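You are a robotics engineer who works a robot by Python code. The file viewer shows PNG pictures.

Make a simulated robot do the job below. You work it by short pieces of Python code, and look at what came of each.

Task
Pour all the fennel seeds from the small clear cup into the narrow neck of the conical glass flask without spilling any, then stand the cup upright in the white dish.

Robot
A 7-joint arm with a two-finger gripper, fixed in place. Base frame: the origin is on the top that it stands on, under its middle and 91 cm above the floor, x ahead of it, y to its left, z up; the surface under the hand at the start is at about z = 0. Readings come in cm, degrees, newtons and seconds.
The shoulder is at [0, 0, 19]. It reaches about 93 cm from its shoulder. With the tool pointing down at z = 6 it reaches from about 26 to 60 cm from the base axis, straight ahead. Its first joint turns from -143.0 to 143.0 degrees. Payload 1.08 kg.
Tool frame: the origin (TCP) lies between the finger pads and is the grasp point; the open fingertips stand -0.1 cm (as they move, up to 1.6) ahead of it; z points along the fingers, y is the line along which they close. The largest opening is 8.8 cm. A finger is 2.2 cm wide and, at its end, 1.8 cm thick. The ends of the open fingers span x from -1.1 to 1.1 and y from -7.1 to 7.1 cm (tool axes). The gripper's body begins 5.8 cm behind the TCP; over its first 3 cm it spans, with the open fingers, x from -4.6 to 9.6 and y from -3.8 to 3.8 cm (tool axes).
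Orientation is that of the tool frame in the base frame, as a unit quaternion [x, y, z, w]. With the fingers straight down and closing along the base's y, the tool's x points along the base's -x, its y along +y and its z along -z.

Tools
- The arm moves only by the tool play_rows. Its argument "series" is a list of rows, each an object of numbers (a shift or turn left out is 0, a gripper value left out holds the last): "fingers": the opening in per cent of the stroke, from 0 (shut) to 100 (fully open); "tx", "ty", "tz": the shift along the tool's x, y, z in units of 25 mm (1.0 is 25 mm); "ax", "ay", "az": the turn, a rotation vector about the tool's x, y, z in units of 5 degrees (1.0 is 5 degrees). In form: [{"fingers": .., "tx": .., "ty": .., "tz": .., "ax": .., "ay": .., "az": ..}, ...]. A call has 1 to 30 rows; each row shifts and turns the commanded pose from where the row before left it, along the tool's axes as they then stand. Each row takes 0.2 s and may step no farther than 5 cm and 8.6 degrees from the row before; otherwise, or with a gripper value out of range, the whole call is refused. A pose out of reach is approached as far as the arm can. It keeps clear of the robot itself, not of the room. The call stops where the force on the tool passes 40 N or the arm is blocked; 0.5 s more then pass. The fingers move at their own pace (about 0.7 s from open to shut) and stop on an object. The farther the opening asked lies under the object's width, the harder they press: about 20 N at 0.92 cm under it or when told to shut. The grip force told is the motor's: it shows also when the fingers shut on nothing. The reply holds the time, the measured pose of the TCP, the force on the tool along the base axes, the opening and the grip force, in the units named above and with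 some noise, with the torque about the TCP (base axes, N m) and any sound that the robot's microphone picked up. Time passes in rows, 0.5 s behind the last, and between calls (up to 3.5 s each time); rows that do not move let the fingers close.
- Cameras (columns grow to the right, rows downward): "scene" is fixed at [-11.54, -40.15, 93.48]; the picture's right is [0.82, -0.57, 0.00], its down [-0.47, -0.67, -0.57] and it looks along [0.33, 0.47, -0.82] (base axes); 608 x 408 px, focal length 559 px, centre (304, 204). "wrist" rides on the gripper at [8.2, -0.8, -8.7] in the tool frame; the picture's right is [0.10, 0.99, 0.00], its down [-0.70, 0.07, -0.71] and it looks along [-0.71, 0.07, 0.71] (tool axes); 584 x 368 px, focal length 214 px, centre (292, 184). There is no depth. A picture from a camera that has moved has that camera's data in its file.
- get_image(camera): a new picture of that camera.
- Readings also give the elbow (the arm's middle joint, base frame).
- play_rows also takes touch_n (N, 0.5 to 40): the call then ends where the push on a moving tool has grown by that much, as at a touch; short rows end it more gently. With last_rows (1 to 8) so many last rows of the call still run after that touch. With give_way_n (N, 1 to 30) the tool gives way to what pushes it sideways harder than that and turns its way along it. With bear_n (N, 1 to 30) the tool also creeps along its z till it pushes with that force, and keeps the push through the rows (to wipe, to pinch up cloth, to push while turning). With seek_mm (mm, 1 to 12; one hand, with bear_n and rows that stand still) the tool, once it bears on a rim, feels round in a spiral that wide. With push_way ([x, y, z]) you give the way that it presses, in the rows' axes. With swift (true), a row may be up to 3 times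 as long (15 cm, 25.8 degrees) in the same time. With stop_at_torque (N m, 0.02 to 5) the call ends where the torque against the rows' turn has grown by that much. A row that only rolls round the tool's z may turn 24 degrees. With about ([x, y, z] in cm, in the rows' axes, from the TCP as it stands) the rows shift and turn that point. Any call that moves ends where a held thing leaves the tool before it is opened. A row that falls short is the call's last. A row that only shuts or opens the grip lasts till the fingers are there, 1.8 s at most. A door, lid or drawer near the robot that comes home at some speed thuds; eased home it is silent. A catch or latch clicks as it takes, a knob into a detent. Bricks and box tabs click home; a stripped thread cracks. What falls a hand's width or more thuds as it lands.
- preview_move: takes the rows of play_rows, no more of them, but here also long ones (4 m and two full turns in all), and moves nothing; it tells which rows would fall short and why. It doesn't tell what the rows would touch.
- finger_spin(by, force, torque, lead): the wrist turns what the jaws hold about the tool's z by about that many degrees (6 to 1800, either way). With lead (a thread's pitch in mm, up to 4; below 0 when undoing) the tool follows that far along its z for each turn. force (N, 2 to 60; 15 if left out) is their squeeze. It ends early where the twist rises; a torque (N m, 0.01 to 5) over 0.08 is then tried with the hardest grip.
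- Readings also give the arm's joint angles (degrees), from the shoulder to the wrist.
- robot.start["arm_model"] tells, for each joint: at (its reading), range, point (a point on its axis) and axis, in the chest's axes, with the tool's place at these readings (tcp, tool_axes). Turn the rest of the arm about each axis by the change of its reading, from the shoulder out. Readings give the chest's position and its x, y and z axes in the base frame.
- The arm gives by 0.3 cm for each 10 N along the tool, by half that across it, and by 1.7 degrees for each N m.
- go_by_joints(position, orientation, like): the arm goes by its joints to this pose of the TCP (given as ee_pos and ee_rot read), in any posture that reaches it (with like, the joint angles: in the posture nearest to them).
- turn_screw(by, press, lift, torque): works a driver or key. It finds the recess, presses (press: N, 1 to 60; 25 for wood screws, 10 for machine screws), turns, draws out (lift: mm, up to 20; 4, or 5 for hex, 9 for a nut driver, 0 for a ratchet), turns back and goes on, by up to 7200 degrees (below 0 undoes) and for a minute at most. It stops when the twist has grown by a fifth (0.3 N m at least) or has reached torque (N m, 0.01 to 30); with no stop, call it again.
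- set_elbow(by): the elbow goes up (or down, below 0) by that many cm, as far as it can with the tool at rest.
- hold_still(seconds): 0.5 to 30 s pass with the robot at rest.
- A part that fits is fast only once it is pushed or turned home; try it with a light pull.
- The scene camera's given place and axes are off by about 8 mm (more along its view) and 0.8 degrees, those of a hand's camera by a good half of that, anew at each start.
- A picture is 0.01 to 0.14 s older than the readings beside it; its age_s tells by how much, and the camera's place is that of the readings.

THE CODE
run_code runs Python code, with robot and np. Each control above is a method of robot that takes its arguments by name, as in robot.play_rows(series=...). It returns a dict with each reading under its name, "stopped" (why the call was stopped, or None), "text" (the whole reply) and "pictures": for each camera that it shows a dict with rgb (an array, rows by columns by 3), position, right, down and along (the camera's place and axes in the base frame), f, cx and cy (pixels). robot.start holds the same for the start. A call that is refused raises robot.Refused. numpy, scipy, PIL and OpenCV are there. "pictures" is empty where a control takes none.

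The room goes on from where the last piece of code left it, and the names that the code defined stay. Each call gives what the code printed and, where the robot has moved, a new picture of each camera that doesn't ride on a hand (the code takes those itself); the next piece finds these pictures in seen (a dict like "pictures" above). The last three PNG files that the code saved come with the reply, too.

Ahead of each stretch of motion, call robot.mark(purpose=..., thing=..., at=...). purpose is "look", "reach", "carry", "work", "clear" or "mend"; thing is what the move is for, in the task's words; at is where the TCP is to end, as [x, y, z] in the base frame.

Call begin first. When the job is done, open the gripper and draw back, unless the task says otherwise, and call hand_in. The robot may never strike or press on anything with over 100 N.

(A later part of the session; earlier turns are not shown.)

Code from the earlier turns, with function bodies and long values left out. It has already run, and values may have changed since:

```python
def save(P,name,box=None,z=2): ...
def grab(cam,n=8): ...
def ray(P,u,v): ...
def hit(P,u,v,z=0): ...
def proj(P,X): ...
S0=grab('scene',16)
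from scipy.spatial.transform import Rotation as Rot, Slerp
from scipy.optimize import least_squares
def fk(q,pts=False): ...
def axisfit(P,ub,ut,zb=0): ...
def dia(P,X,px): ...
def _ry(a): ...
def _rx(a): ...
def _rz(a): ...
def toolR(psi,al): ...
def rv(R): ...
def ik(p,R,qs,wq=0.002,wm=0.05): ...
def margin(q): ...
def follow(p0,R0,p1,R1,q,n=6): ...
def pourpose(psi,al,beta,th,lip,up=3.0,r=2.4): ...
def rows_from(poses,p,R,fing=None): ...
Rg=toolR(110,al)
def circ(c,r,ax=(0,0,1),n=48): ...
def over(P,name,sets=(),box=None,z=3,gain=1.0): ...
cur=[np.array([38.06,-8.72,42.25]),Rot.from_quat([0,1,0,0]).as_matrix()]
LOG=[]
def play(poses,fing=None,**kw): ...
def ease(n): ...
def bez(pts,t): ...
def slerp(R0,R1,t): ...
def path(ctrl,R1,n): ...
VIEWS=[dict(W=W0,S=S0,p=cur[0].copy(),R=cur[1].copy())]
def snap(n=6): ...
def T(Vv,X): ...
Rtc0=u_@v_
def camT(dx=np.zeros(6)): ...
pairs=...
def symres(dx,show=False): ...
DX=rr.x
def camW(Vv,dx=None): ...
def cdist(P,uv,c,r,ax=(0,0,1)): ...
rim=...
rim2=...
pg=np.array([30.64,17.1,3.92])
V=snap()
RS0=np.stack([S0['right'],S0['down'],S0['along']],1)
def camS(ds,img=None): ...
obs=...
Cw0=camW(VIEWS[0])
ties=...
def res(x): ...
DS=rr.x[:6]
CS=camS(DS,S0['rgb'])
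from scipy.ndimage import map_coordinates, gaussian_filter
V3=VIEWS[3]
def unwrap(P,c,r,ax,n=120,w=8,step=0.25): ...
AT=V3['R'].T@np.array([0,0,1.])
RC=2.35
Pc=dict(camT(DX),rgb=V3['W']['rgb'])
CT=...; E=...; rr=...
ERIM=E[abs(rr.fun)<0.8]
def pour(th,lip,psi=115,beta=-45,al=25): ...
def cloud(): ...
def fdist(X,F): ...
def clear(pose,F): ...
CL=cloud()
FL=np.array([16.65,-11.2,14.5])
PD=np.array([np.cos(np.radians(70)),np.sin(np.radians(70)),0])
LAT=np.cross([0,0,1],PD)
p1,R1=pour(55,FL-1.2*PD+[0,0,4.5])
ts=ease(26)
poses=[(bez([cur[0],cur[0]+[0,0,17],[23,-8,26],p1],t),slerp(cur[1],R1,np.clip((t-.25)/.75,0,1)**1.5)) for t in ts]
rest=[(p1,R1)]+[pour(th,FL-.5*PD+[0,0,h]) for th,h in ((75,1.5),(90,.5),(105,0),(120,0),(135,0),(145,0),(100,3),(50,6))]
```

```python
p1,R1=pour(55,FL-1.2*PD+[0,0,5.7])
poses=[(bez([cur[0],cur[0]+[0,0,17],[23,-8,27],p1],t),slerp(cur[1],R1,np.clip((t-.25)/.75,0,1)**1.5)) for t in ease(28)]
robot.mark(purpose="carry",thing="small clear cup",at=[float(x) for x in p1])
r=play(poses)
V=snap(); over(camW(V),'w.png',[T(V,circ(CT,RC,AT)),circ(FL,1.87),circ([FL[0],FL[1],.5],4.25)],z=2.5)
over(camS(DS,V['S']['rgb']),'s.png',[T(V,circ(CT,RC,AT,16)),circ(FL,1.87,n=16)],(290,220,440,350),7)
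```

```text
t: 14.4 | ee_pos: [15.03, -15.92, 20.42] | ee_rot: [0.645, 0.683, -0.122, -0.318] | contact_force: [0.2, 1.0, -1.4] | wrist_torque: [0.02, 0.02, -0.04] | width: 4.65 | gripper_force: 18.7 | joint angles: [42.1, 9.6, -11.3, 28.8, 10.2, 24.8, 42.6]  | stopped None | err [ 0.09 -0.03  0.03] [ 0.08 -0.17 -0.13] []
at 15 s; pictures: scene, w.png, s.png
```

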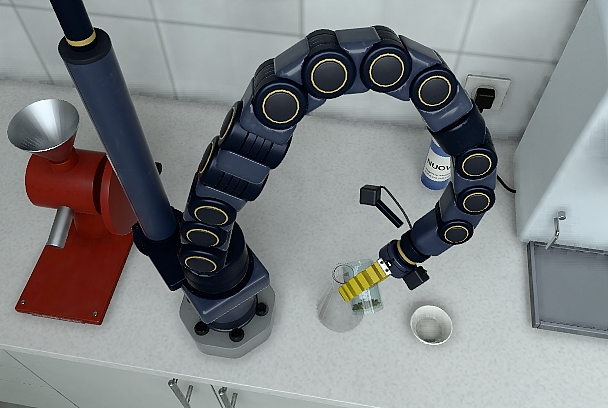

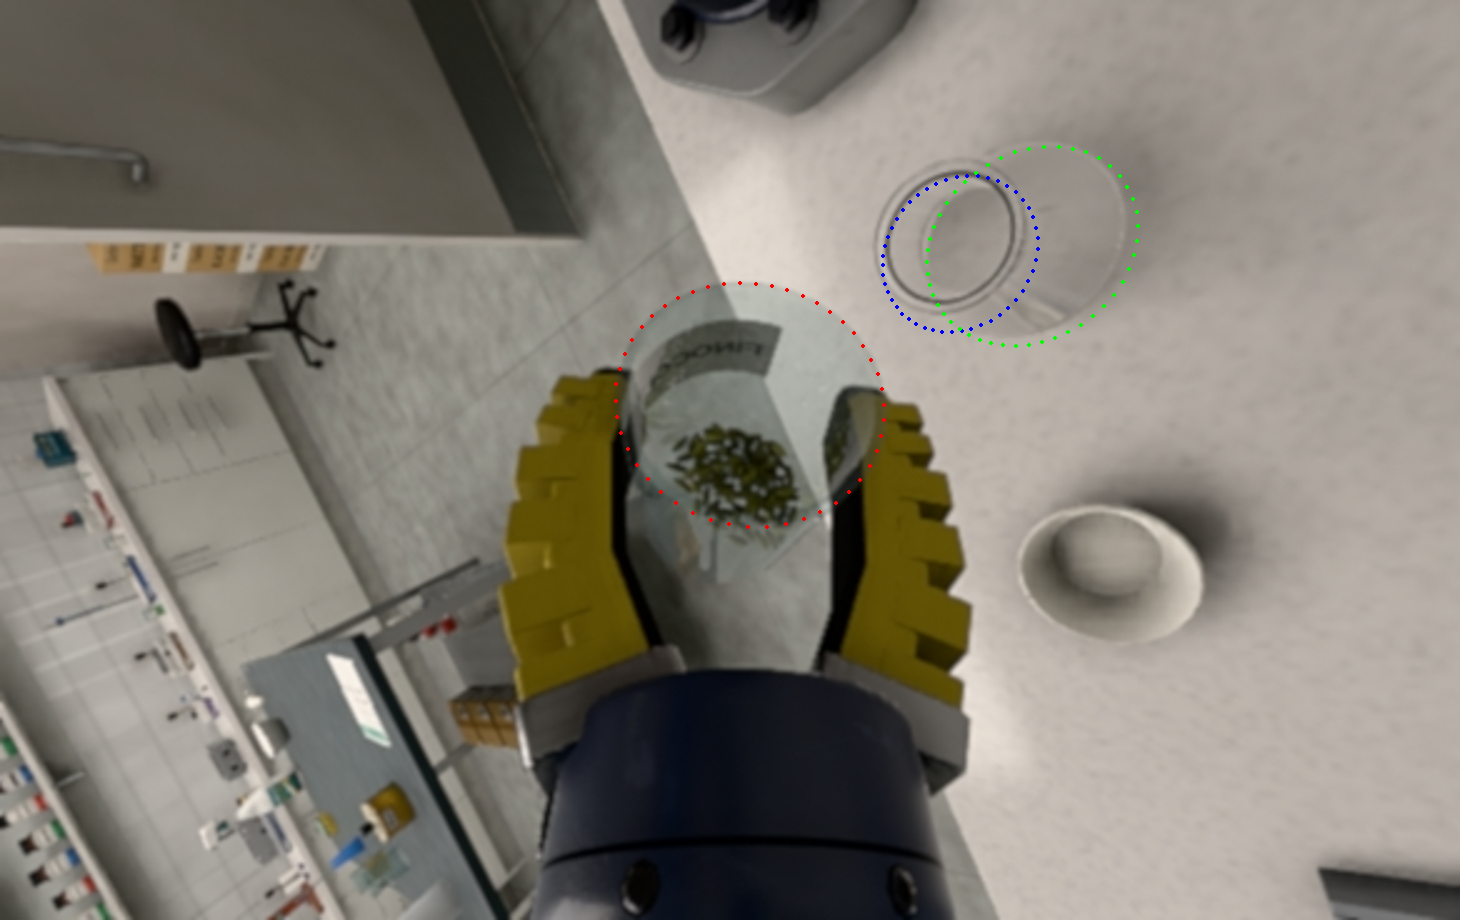

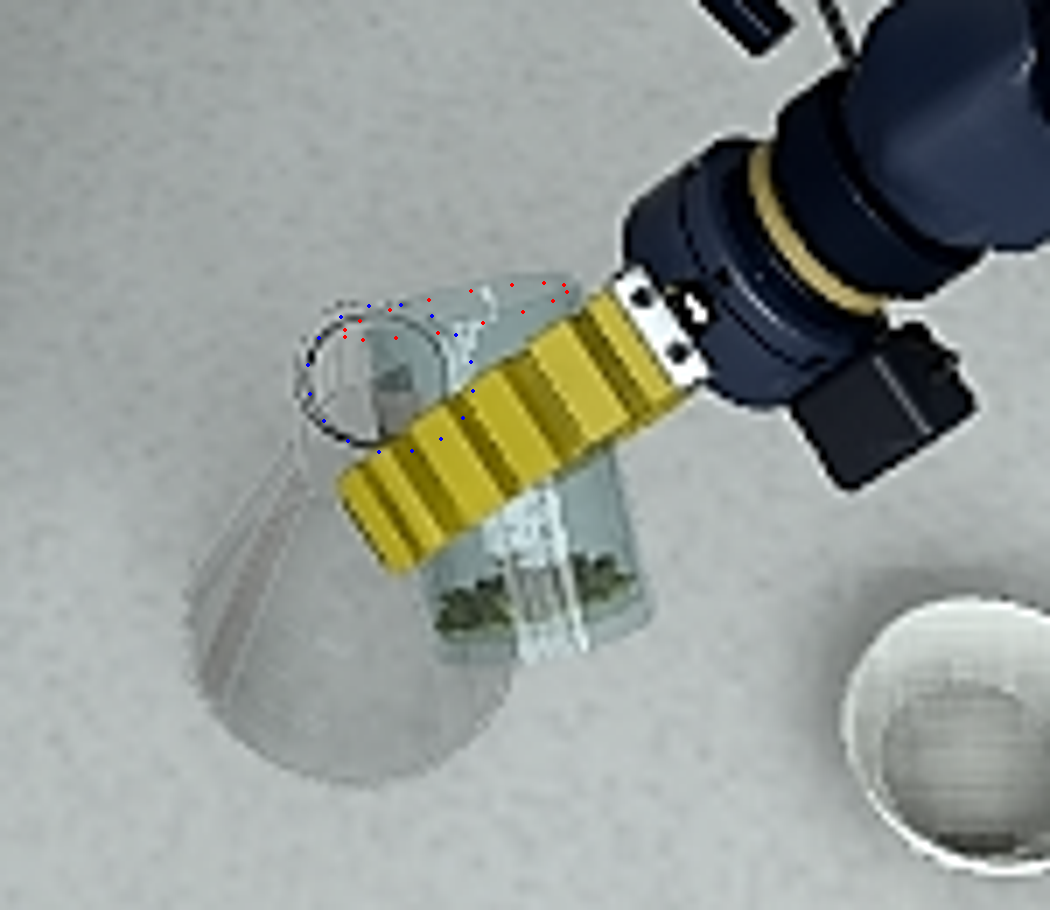

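```python
V4=V
over(camW(V),'a.png',[],(335,45,470,150),10,3)
over(camW(V),'b.png',[],(395,190,495,270),10,1.5)
over(camW(V),'c.png',[],(235,105,365,235),8,1.5)
def poseest(Vv,r=None):
    Wv=Vv['W']; Rw=np.stack([Wv['right'],Wv['down'],Wv['along']],1)@Rtc0.T
    return Wv['position']-Rw@np.array([8.17,-0.82,-8.66]),Rw
for Vv,r_ in zip(VIEWS[1:],LOG):
    pw,Rw=poseest(Vv); pf,Rf=fk(np.array(r_['joint angles']))
    print('ee',(Vv['p']-Vv['pc']).round(2),'cam',(pw-Vv['pc']).round(2),'fk',(pf-Vv['pc']).round(2),'|',*[np.degrees(rv(R_@Vv['Rc'].T)).round(2) for R_ in (Vv['R'],Rw,Rf)])
```

```text
ee [ 0.08 -0.15 -0.08] cam [-0.04 -0.07 -0.14] fk [ 0.07 -0.04 -0.04] | [-0.04  0.   -0.01] [-0.04  0.    0.01] [-0.07 -0.07  0.18]
ee [ 0.04  0.06 -0.22] cam [ 0.07  0.18 -0.09] fk [ 0.1   0.01 -0.16] | [0.04 0.18 0.19] [0.24 0.15 0.2 ] [-0.04 -0.03  0.16]
ee [ 0.08  0.03 -0.07] cam [-0.03 -0.07 -0.1 ] fk [0.01 0.06 0.01] | [0.09 0.15 0.27] [0.15 0.15 0.17] [0.21 0.2  0.17]
ee [ 0.09 -0.03  0.03] cam [ 0.07 -0.01  0.26] fk [ 0.    0.02 -0.02] | [ 0.08 -0.17 -0.13] [ 0.06 -0.17 -0.21] [ 0.1  -0.09 -0.2 ]
at 15 s; pictures: a.png, b.png, c.png
```

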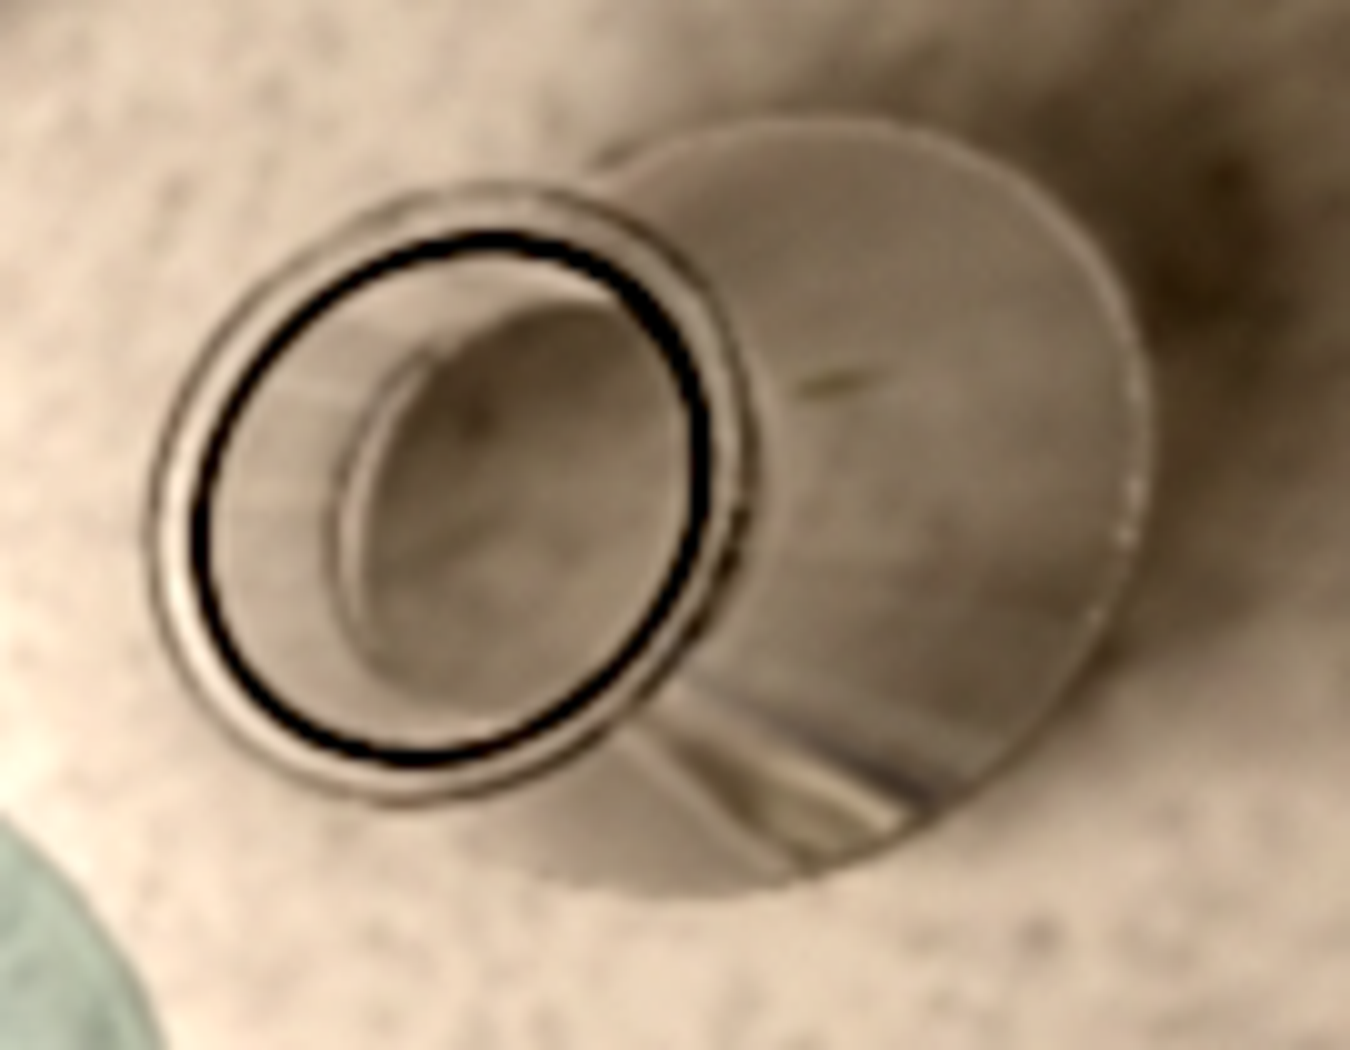

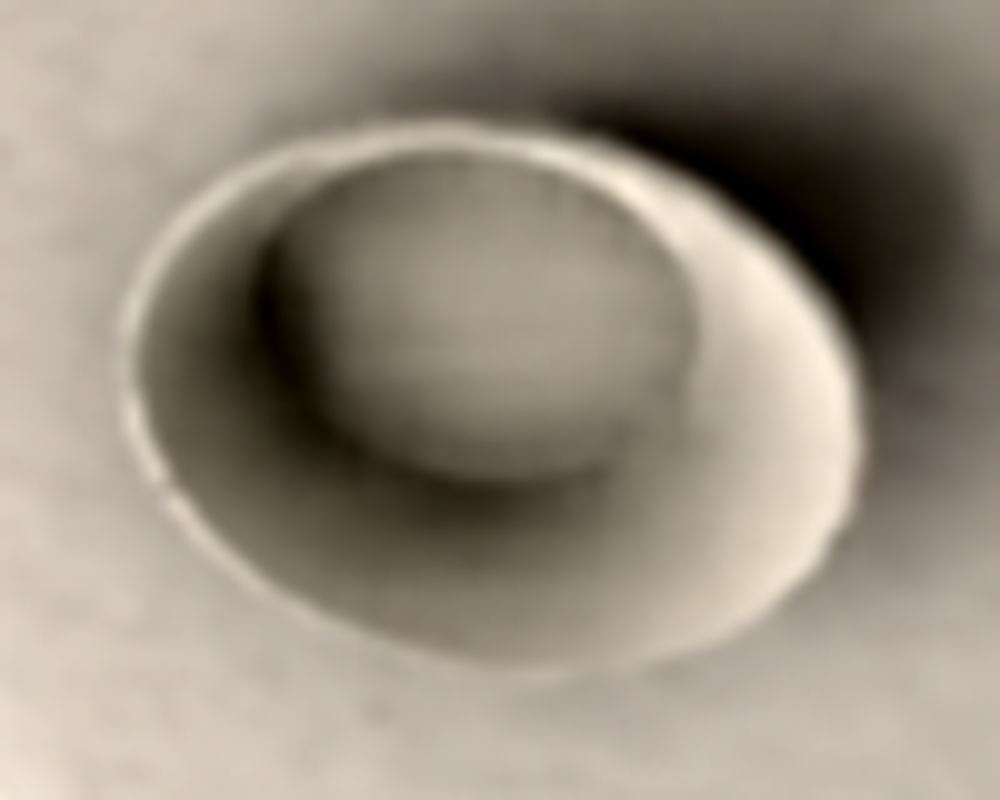

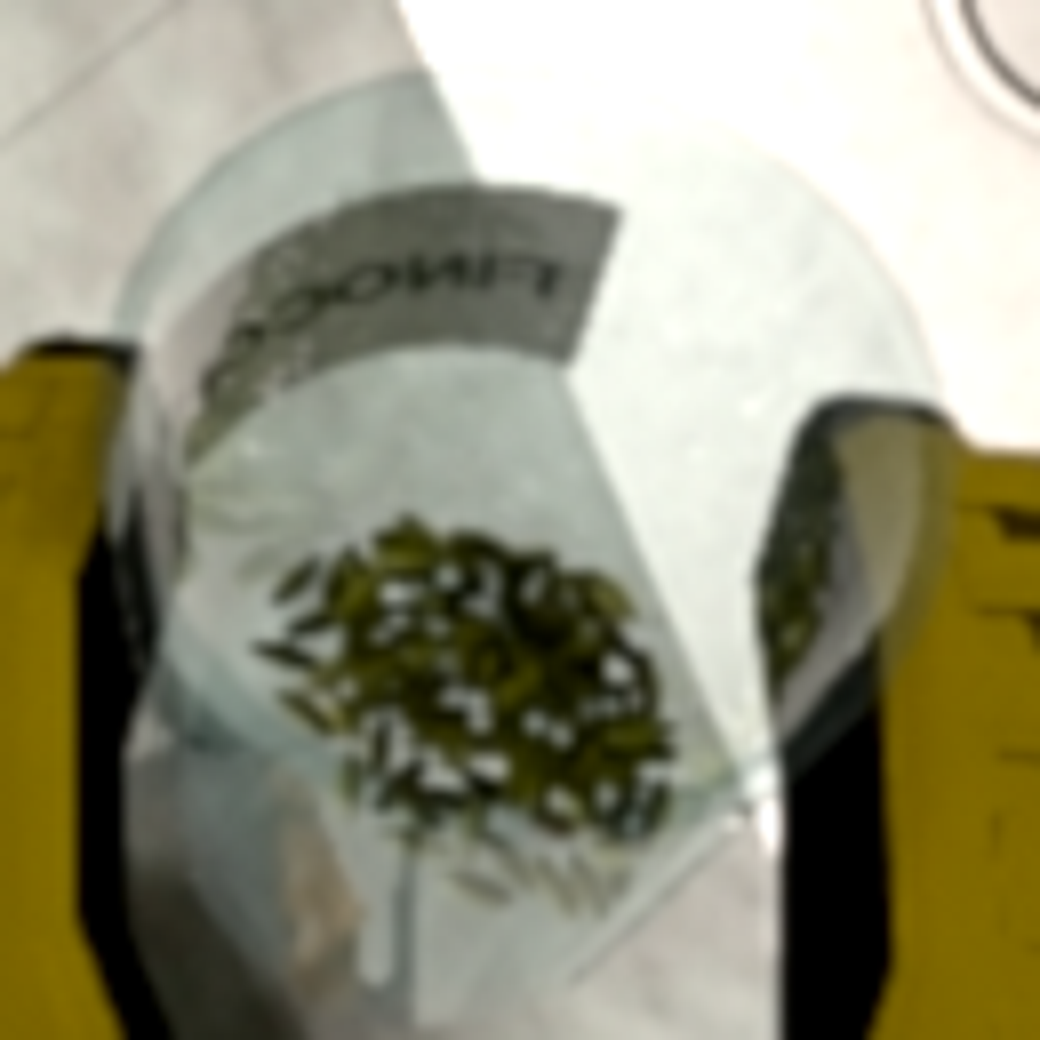

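```python
def fixpose(Vv,r_):
    pf,Rf=fk(np.array(r_['joint angles'])); pw,Rw=poseest(Vv)
    if 'pe' not in Vv: Vv['pe'],Vv['Re']=Vv['p'],Vv['R']
    Vv['p']=.35*Vv['pc']+.3*pf+.2*Vv['pe']+.15*pw
    Vv['R']=Rot.from_matrix(np.stack([Vv['Re'],Rw,Rf])).mean().as_matrix()
for Vv,r_ in zip(VIEWS[1:],LOG): fixpose(Vv,r_)
def ring(P,c,r,w=2.0,n=72):
    I,Q,s=unwrap(P,c,r,(0,0,1),n,w,0.1); g=I.mean(-1); j=g.argmin(1); ok=(j>1)&(j<len(s)-2)
    return Q[np.arange(n),j][ok]
Cw=camW(V4)
inn=np.array([(198,530),(250,375),(490,240),(630,295),(703,470),(640,650),(410,762),(250,685)])/10+[335,45]
rr=least_squares(lambda x:cdist(Cw,inn,[x[0],x[1],14.5],x[2]),[16.6,-11.2,1.5]); print(rr.x,rr.fun.round(1))
c=[rr.x[0],rr.x[1],14.5]; V4['inn']=ring(Cw,c,rr.x[2]); V4['out']=ring(Cw,c,rr.x[2]*1.19)
fb4=np.array([(700,135),(820,115),(950,138),(1060,210),(1125,305),(1152,440),(1135,580),(1080,690),(1000,772),(900,840),(800,880),(690,897),(560,880)])/10+[335,45]
dr4=np.array([(118,360),(150,240),(260,158),(440,118),(620,145),(750,225),(835,325),(866,440),(830,555),(720,640),(540,680),(340,632),(180,525)])/10+[395,190]
df4=np.array([(258,300),(300,205),(690,280),(695,370),(620,455),(510,485),(390,460),(300,395)])/10+[395,190]
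CS=camS(DS,S0['rgb']); cs=hit(CS,305+468/12,255+228/12,14.5); innS=ring(CS,cs,1.55,1.5,36)
fbS=np.array([(138,640),(160,760),(250,865),(340,915),(440,930),(560,897),(650,825),(700,740),(710,660)])/12+[305,255]
drS=np.array([(143,400),(180,265),(280,170),(410,143),(540,172),(660,265),(728,380),(738,470),(705,590),(620,670),(480,705),(340,675),(220,590)])/14+[400,295]
dfS=np.array([(222,470),(265,365),(400,320),(520,365),(585,480),(560,600),(260,580)])/14+[400,295]
def unpack(x): return dict(dx=x[:6],ds=x[6:12],F=x[12:15],ri=x[15],ro=x[16],dzo=x[17],rb=x[18],zb=x[19],D=x[20:22],zd=x[22],rd=x[23],zf=x[24],rf=x[25],CT=x[26:29],rc=x[29],C=x[30:32],H=x[32],ties=x[33:39].reshape(2,3),dp=x[39:].reshape(-1,3))
def BA(x):
    u=unpack(x); Cs=camS(u['ds']); VV=[dict(Vv,p=Vv['p']+d) for Vv,d in zip(VIEWS,u['dp'])]; CW=[camW(Vv,u['dx']) for Vv in VV]; F=u['F']
    o=[symres(u['dx'])*.7,u['dx'][:3]/.35,u['dx'][3:]/.35,u['ds'][:3]/[.8,.8,1.2],u['ds'][3:]/.6,u['dp'].ravel()/.05,[(u['rc']-2.35)/.03,(u['dzo']+.1)/.15,(u['zb']-.6)/.4,(u['zf']-.35)/.2]]
    Ct=camT(u['dx']); X=[]
    for uv in pairs[0]:
        oo,d=ray(Ct,*uv); X.append(oo+d*(1.1-oo[0])/d[0])
    o+=[[(X[1][1]-X[0][1]-14.2)/.25]]
    Cc=np.r_[u['C'],u['H']]
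    o+=[cdist(CW[1],rim,Cc,u['rc'])/1.2,cdist(CW[2],rim2,Cc,u['rc'])/1.0,cdist(Ct,ERIM,u['CT'],u['rc'],AT)/1.2,(T(VV[3],u['CT'])-Cc)/[.15,.15,.05]]
    o+=[(proj(Cs,Cc)-obs[0][1])/.4,(proj(Cs,Cc*[1,1,0])-obs[1][1])/.5]+[(proj(Cs,X_)-uv)/1. for X_,uv in obs[2:]]
    o+=[(proj(Cs,T(VV[4],u['CT']))-[290+461/7,220+303/7])/.6]
    for (a,b),X_ in zip(ties,u['ties']): o+=[(proj(CW[0],X_)-a)/.8,(proj(Cs,X_)-b)/.8]
    for Vv,Cw in zip(VV,CW):
        if 'inn' in Vv: o+=[cdist(Cw,Vv['inn'],F,u['ri'])/1.]
        if 'out' in Vv: o+=[cdist(Cw,Vv['out'],F+[0,0,u['dzo']],u['ro'])/1.2]
    B=[F[0],F[1],u['zb']]; D1=np.r_[u['D'],u['zd']]; D0=np.r_[u['D'],u['zf']]
    o+=[cdist(CW[4],fb4,B,u['rb'])/.8,cdist(Cs,fbS,B,u['rb'])/.7,cdist(Cs,innS,F,u['ri'])/1.2,cdist(CW[4],dr4,D1,u['rd'])/.7,cdist(Cs,drS,D1,u['rd'])/.6,cdist(CW[4],df4,D0,u['rf'])/1.,cdist(Cs,dfS,D0,u['rf'])/1.]
    return np.concatenate([np.ravel(a) for a in o])
x0=np.r_[DX,DS,c,1.55,1.85,-.1,4.25,.6,27,-22.9,2.6,3.6,.4,2.3,CT,2.35,30.72,17.05,6.85,49.2,.2,17.7,42.2,-33,.9,np.zeros(3*len(VIEWS))]
def solve(x0):
    rr=least_squares(BA,x0,loss='soft_l1',diff_step=None,max_nfev=30); sd=np.sqrt(np.diag(np.linalg.inv(rr.jac.T@rr.jac)))
    u,s=unpack(rr.x),unpack(sd)
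    for k in u: print(k,np.round(u[k],2).tolist(),'+-',np.round(s[k],2).tolist() if k not in('dp','ties') else '')
    print('rms',np.sqrt((rr.fun**2).mean())); return rr.x,u
XB,U=solve(x0)
```

```text
[ 16.22887384 -10.8495756    1.54095671] [-0.  -0.1 -0.2  0.2  0.2 -0.3 -0.   0.2]
dx [0.33, -0.2, -0.24, -0.18, 0.55, 0.19] +- [0.11, 0.03, 0.15, 0.13, 0.15, 0.15]
ds [-0.18, 0.04, -0.5, -0.79, 0.07, 0.97] +- [0.33, 0.35, 0.33, 0.2, 0.19, 0.18]
F [16.26, -10.71, 14.21] +- [0.1, 0.11, 0.16]
ri 1.58 +- 0.02
ro 1.85 +- 0.02
dzo 0.17 +- 0.07
rb 4.23 +- 0.03
zb 0.36 +- 0.22
D [26.55, -22.84] +- [0.11, 0.12]
zd 2.66 +- 0.19
rd 3.61 +- 0.03
zf 0.38 +- 0.17
rf 2.28 +- 0.04
CT [2.85, -0.04, -1.49] +- [0.12, 0.03, 0.16]
rc 2.34 +- 0.02
C [30.71, 16.95] +- [0.07, 0.15]
H 7.06 +- 0.13
ties [[49.51, 0.49, 16.77], [41.89, -33.11, 0.08]] +- 
dp [[-0.01, 0.01, -0.0], [-0.0, -0.01, 0.0], [-0.02, 0.02, 0.0], [0.0, -0.0, -0.03], [0.02, 0.01, 0.02]] +- 
rms 0.41678596536005474
at 15 s; pictures: none, as the robot has not moved
```

```python
def adopt(U):
    global DX,DS,FL,CT,RC,CL
    DX,DS,CT,RC=U['dx'],U['ds'],U['CT'],U['rc']; FL=U['F']+[0,0,0.1]; CL=cloud()
adopt(U)
def lipnow():
    pp,RR=pour(0,[0,0,0]); return cur[0]+cur[1]@(RR.T@(-pp))
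TH=55
def tilt(th1,lip1,n,lin=False,go=True):
    global TH
    l0=lipnow(); ts=np.linspace(0,1,n+1)[1:] if lin else ease(n)
    poses=[pour(TH+(th1-TH)*t,l0+(np.array(lip1)-l0)*t) for t in ts]
    print('clear',clear(poses[n//2],FL),clear(poses[-1],FL))
    if not go: return
    robot.mark(purpose="work",thing="fennel seeds into the conical glass flask",at=[float(x) for x in poses[-1][0]])
    r=play(poses); TH=th1; return r
r=tilt(78,FL-0.6*PD+[0,0,1.9],10)
V=snap(); fixpose(V,r)
over(camW(V),'w.png',[T(V,circ(CT,RC,AT)),circ(U['F'],U['ri'],n=24),circ([FL[0],FL[1],.4],4.23)],(220,0,584,250),4,1.3)
over(camS(DS,V['S']['rgb']),'s.png',[T(V,circ(CT,RC,AT,16)),circ(FL,1.85,n=16)],(290,220,440,350),7)
```

```text
clear {'cup': 2.84, 'fin': 1.49, 'body': 7.8, 'cam': 9.34} {'cup': 1.59, 'fin': 1.27, 'body': 6.32, 'cam': 7.62}
t: 16.9 | ee_pos: [14.7, -14.56, 17.69] | ee_rot: [0.682, 0.626, -0.293, -0.239] | contact_force: [-0.8, -0.3, -0.9] | wrist_torque: [-0.02, 0.01, -0.01] | width: 4.65 | gripper_force: 18.4 | joint angles: [30.5, 10.6, -20.5, 30.6, 19.5, 22.0, 59.4]  | stopped None | err [-0.04  0.08 -0.01] [0.17 0.04 0.11] []
at 17 s; pictures: scene, w.png, s.png
```

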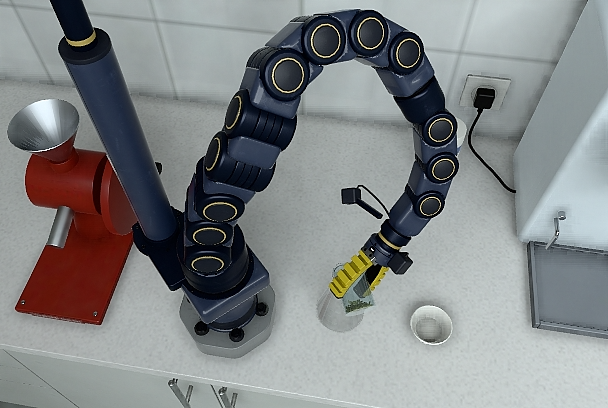

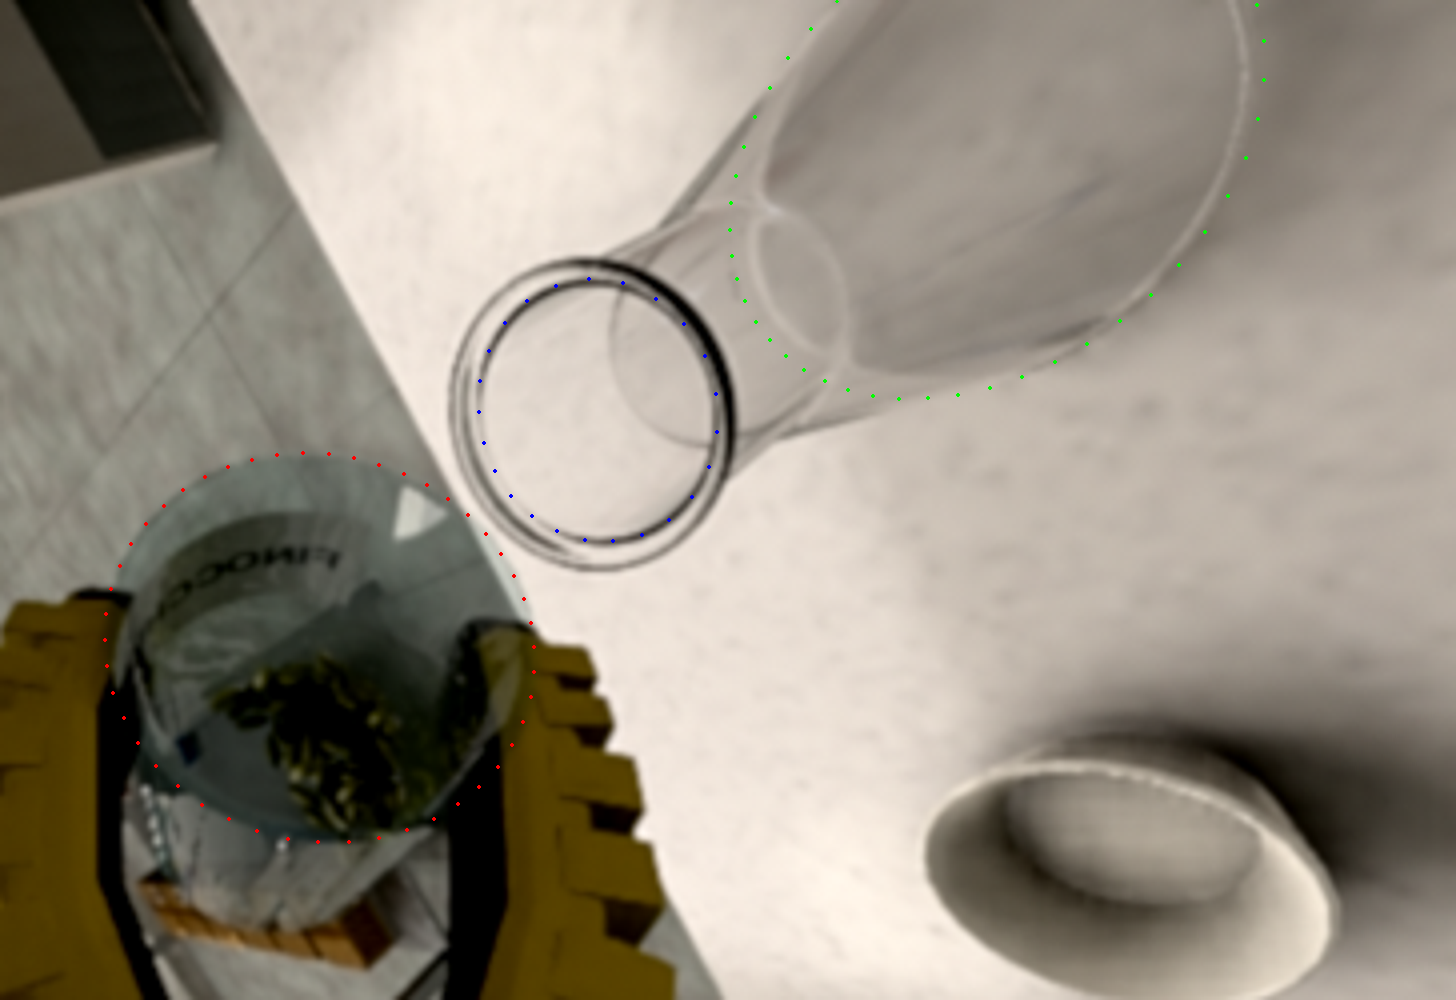

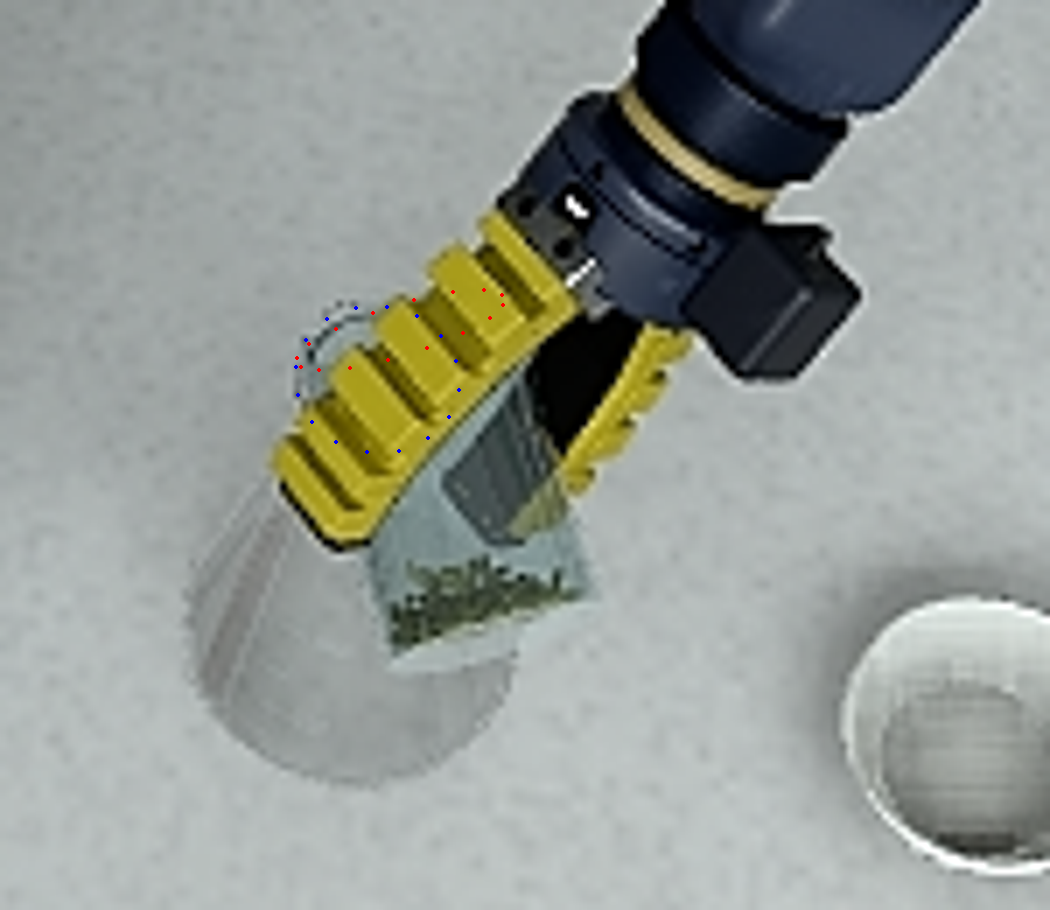

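```python
def addview(V,minang=50):
    global XB,U
    Cw=camW(V); n=72
    for key,c,r_ in (('inn',U['F'],U['ri']),('out',U['F']+[0,0,U['dzo']],U['ro'])):
        X=circ(c,r_,n=n); d=(Cw['position']-c)*[1,1,0]; d/=np.linalg.norm(d)
        side=np.abs(((X-c)/r_)@d)<np.cos(np.radians(minang))
        I,Q,s=unwrap(Cw,c,r_,(0,0,1),n,2.2,0.1); j=I.mean(-1).argmin(1); ok=(j>1)&(j<len(s)-2)&side
        V[key]=Q[np.arange(n),j][ok]
    XB,U=solve(np.r_[XB,np.zeros(39+3*len(VIEWS)-len(XB))])
addview(V,40); adopt(U)
print('lip rel',(lipnow()-FL)@PD,(lipnow()-FL)@LAT,(lipnow()-FL)[2])
def report(V,z=6):
    Cw=camW(V)
    over(Cw,'w.png',[T(V,circ(CT,RC,AT,24)),circ(U['F'],U['ri'],n=16)],(230,30,450,230),z,1.0)
    P=dict(Cw); P['rgb']=255*(np.clip(Cw['rgb'],0,255)/255)**.6; over(P,'w.png',[T(V,circ(CT,RC,AT,24)),circ(U['F'],U['ri'],n=16)],(230,30,450,230),z,1.3)
    over(camS(DS,V['S']['rgb']),'s.png',[],(280,220,420,360),7)
r=tilt(95,FL-0.5*PD+[0,0,0.55],10)
V=snap(); fixpose(V,r); report(V)
```

```text
dx [0.31, -0.2, -0.32, -0.16, 0.53, 0.18] +- [0.1, 0.03, 0.14, 0.12, 0.15, 0.15]
ds [-0.2, 0.05, -0.46, -0.8, 0.11, 0.91] +- [0.32, 0.34, 0.32, 0.2, 0.18, 0.17]
F [16.29, -10.77, 14.21] +- [0.09, 0.1, 0.12]
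ri 1.58 +- 0.01
ro 1.84 +- 0.02
dzo 0.23 +- 0.04
rb 4.23 +- 0.03
zb 0.38 +- 0.21
D [26.59, -22.9] +- [0.1, 0.11]
zd 2.7 +- 0.17
rd 3.61 +- 0.03
zf 0.4 +- 0.17
rf 2.28 +- 0.04
CT [2.83, -0.04, -1.57] +- [0.11, 0.03, 0.15]
rc 2.34 +- 0.02
C [30.74, 16.88] +- [0.07, 0.14]
H 7.07 +- 0.12
ties [[49.72, 0.58, 16.54], [41.94, -33.16, 0.11]] +- 
dp [[-0.01, 0.01, -0.0], [-0.0, -0.01, 0.01], [-0.02, 0.02, 0.0], [0.0, 0.0, -0.03], [0.01, -0.0, -0.01], [0.01, 0.02, 0.02]] +- 
rms 0.3936838399711534
lip rel -0.5593163707477654 -0.006781395811193592 1.9514702543757778
clear {'cup': 1.02, 'fin': 1.34, 'body': 5.38, 'cam': 6.4} {'cup': 0.64, 'fin': 1.24, 'body': 4.85, 'cam': 5.84}
t: 19.3 | ee_pos: [14.89, -13.96, 17.22] | ee_rot: [0.693, 0.566, -0.411, -0.174] | contact_force: [-0.3, 0.3, -0.6] | wrist_torque: [-0.03, 0.0, -0.02] | width: 4.65 | gripper_force: 18.8 | joint angles: [24.3, 12.0, -27.9, 30.2, 25.6, 23.2, 72.7]  | stopped None | err [-0.06  0.08 -0.07] [0.23 0.1  0.  ] []
at 20 s; pictures: scene, w.png, s.png
```

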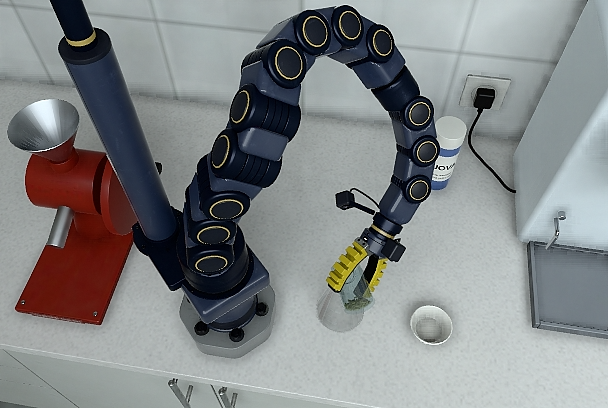

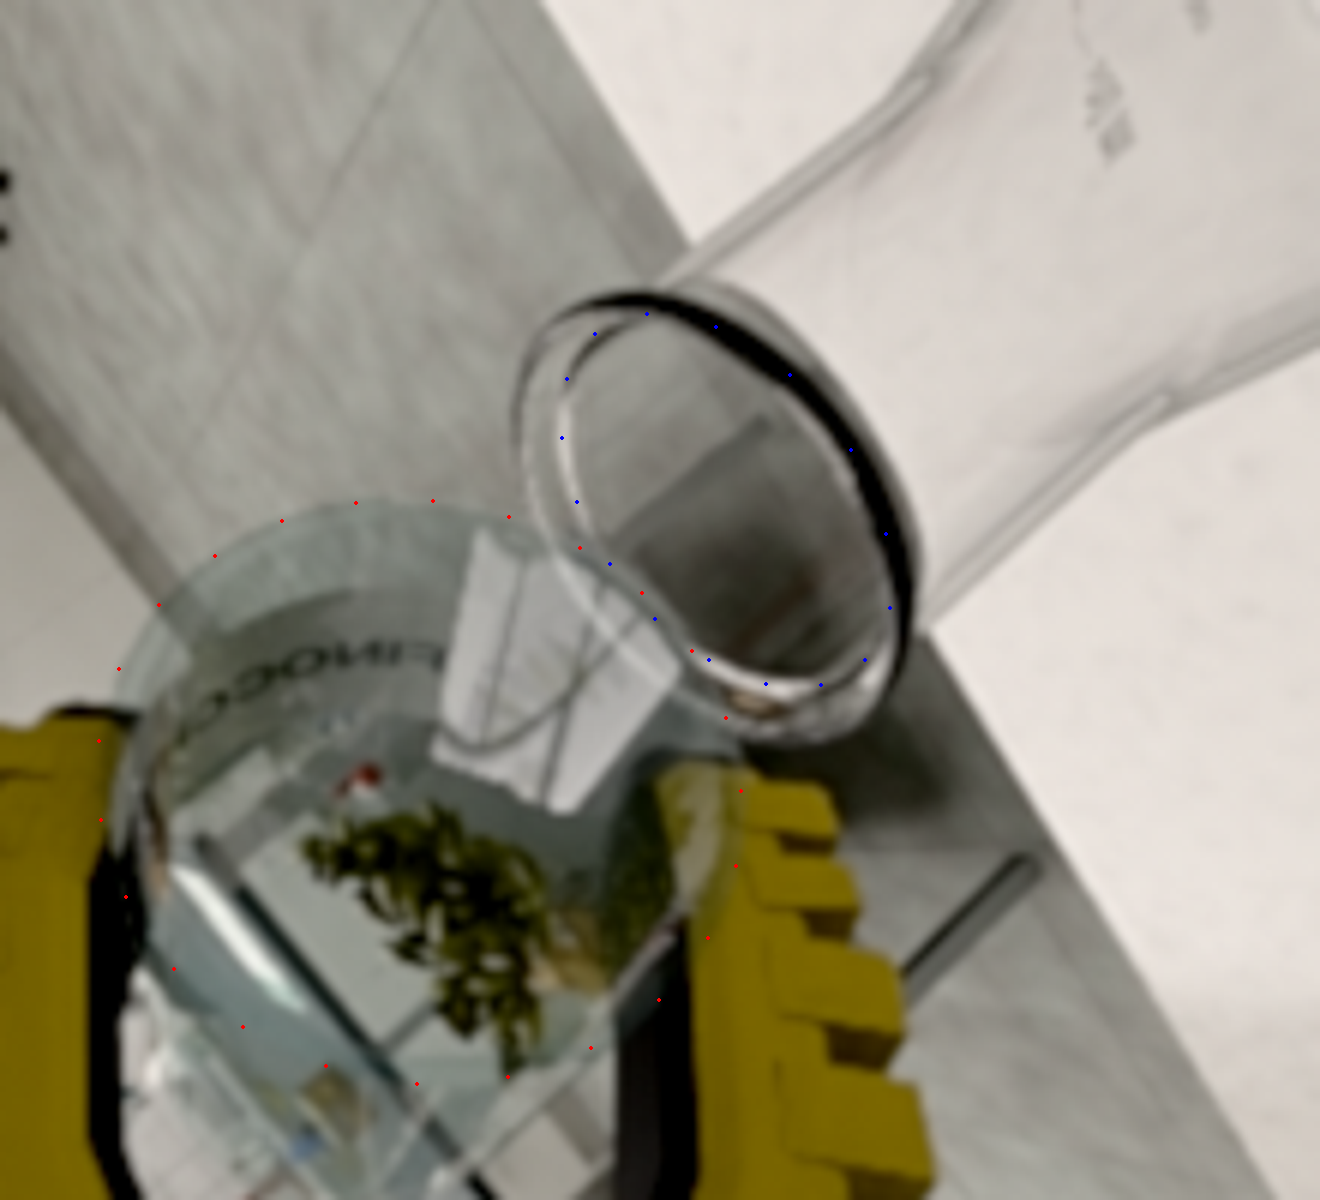

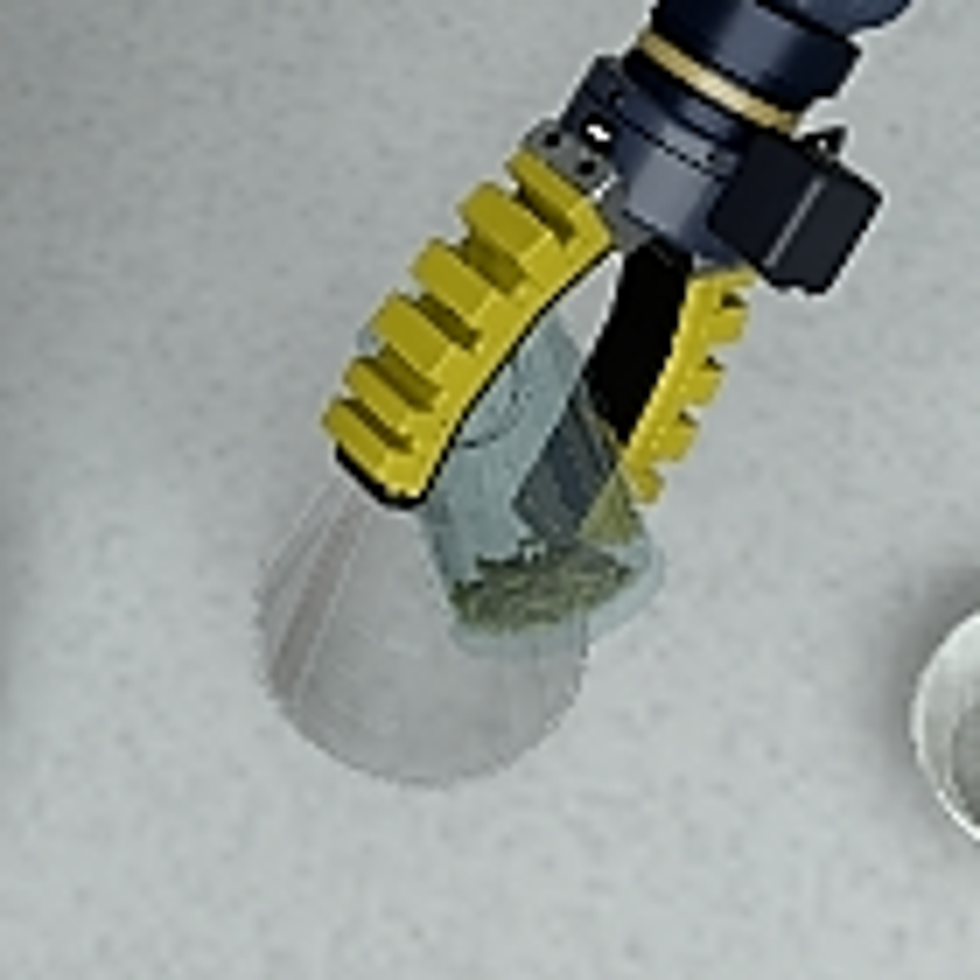

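```python
addview(V,55); 
for i in (4,5,6):
    Vv=VIEWS[i]; Cs=camS(U['ds'],Vv['S']['rgb']); a=Vv['R']@AT; prof=[]
    s=np.arange(-3.2,3.21,.04)
    for h in (np.linspace(4.6,5.6,10) if i<6 else np.linspace(4.8,6,10)):
        c=T(Vv,U['CT']-h*AT); n_=np.cross(a,c-Cs['position']); n_/=np.linalg.norm(n_)
        uv=proj(Cs,c+s[:,None]*n_); prof.append(np.stack([map_coordinates(Cs['rgb'][...,k],[uv[:,1]-.5,uv[:,0]-.5],order=1) for k in range(3)],-1))
    pr=np.mean(prof,0)[:,0]; g=np.gradient(pr)
    L=(s<-1.9)&(s>-2.9); Rr=(s>1.9)&(s<2.9)
    wl=np.clip(-g[L],0,None)**2; wr=np.clip(g[Rr],0,None)**2
    print(i,(s[L]*wl).sum()/wl.sum(),(s[Rr]*wr).sum()/wr.sum(),pr[L][::2].round(),pr[Rr][::2].round())
Vv=VIEWS[4]
over(camS(U['ds'],Vv['S']['rgb']),'a.png',[T(Vv,circ(U['CT'],RC,AT,24)),T(Vv,circ(U['CT']-U['H']*AT,RC,AT,24)),T(Vv,[[x,-2.33,z] for x in(-1.1,1.1) for z in (1.5,0,-1)]),T(Vv,[[x,-2.93,-6.4] for x in(-1.1,1.1)])],(325,245,400,325),14,1.5)
pv=[pour(th,FL-.5*PD) for th in range(100,146,5)]
print(robot.preview_move(series=rows_from(pv,*cur))['text'])
```

```text
dx [0.3, -0.2, -0.34, -0.17, 0.52, 0.18] +- [0.1, 0.03, 0.13, 0.12, 0.15, 0.15]
ds [-0.18, 0.05, -0.43, -0.8, 0.11, 0.88] +- [0.31, 0.33, 0.3, 0.19, 0.18, 0.16]
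F [16.31, -10.79, 14.22] +- [0.08, 0.09, 0.09]
ri 1.58 +- 0.01
ro 1.84 +- 0.02
dzo 0.24 +- 0.03
rb 4.23 +- 0.03
zb 0.39 +- 0.2
D [26.6, -22.91] +- [0.09, 0.1]
zd 2.72 +- 0.16
rd 3.6 +- 0.02
zf 0.42 +- 0.17
rf 2.28 +- 0.04
CT [2.82, -0.04, -1.59] +- [0.1, 0.03, 0.14]
rc 2.34 +- 0.02
C [30.74, 16.86] +- [0.07, 0.13]
H 7.07 +- 0.11
ties [[49.78, 0.61, 16.47], [41.96, -33.15, 0.12]] +- 
dp [[-0.01, 0.01, -0.0], [-0.0, -0.01, 0.01], [-0.02, 0.02, 0.0], [0.0, -0.0, -0.03], [0.01, -0.01, -0.01], [0.02, 0.01, 0.02], [-0.02, 0.02, 0.0]] +- 
rms 0.41590756489021075
4 -2.258370782545557 2.263753393063814 [180. 180. 180. 180. 180. 178. 173. 162. 143. 125. 119. 126. 130.] [129. 131. 127. 123. 136. 153. 160. 160. 159. 160. 160. 153. 141.]
5 -2.251121557704857 2.190231958721248 [177. 177. 177. 176. 176. 177. 172. 160. 142. 123. 116. 118. 116.] [104.  97. 103. 118. 136. 149. 150. 150. 150. 150. 151. 152. 154.]
6 -2.177615062006533 2.1936662462744723 [167. 163. 159. 157. 160. 160. 162. 166. 158. 129. 100.  93. 106.] [ 79.  79.  87. 105. 131. 148. 149. 146. 148. 150. 150. 150. 151.]
every row is in reach
at 21 s; pictures: scene, a.png
```

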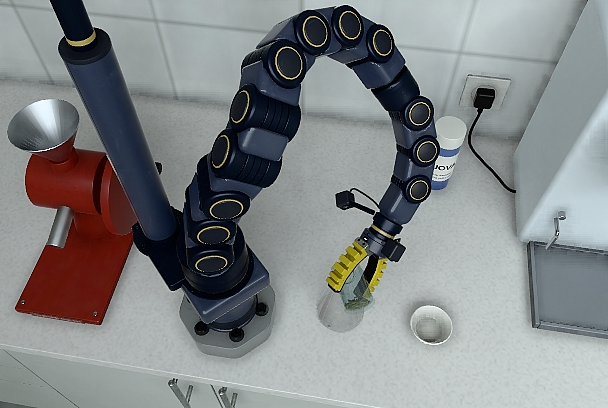

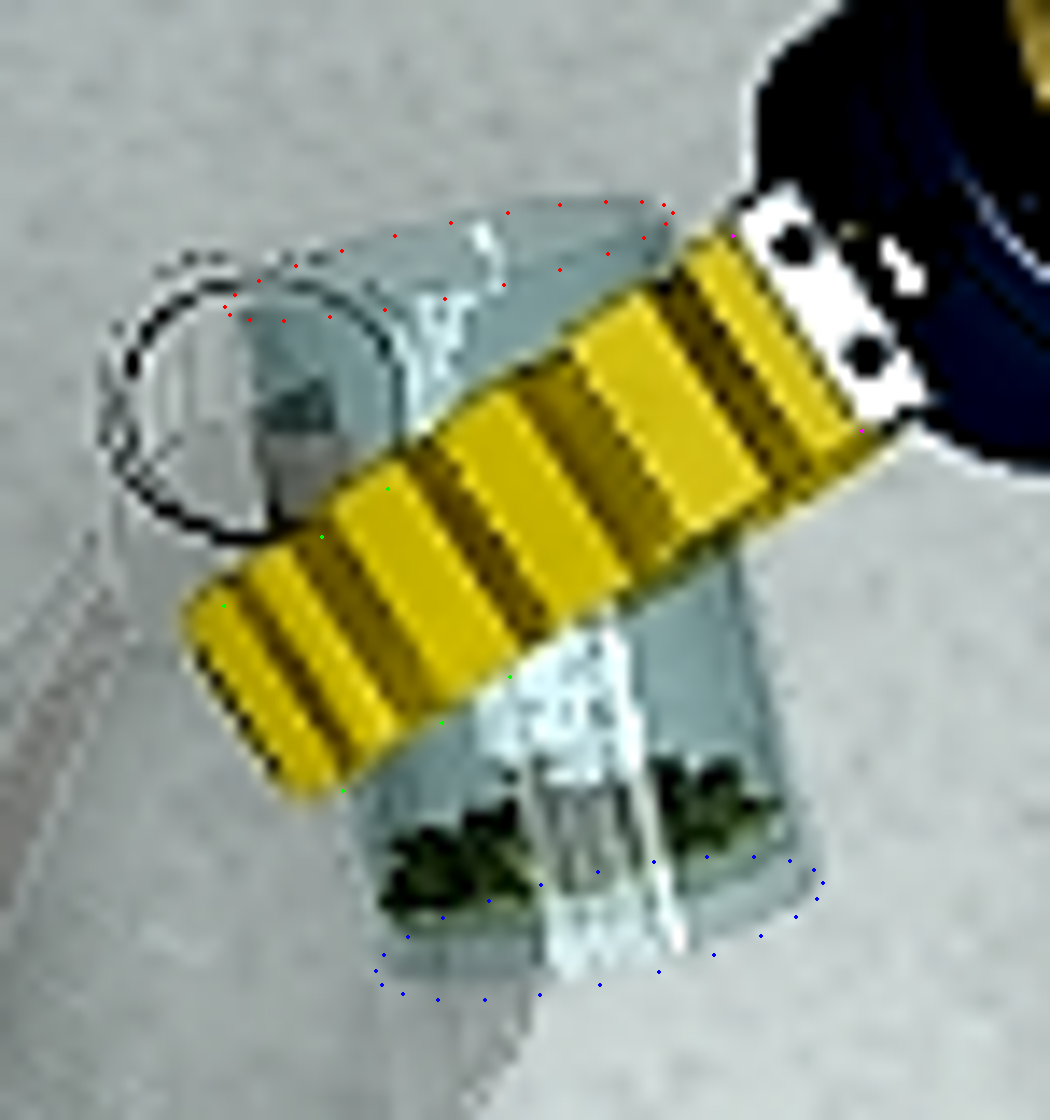

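```python
adopt(U); FL=np.r_[U['F'][:2],14.48]
def rel(): 
    d=lipnow()-FL; print('lip rel',round(d@PD,2),round(d@LAT,2),round(d[2],2))
rel()
r=tilt(104,FL-0.5*PD+[0,0,0.03],10)
V=snap(); fixpose(V,r); report(V)
```

```text
lip rel -0.49 0.01 0.39
clear {'cup': 0.35, 'fin': 1.15, 'body': 4.41, 'cam': 5.42} {'cup': 0.27, 'fin': 1.14, 'body': 4.24, 'cam': 5.28}
t: 23.0 | ee_pos: [15.08, -13.69, 17.38] | ee_rot: [0.695, 0.528, -0.469, -0.136] | contact_force: [-0.2, 0.3, -0.7] | wrist_torque: [-0.01, -0.01, 0.0] | width: 4.65 | gripper_force: 18.6 | joint angles: [21.8, 12.9, -30.1, 29.7, 24.9, 24.4, 82.1]  | stopped None | err [-0.02 -0.03  0.01] [ 0.06 -0.19 -0.2 ] []
at 24 s; pictures: scene, w.png, s.png
```

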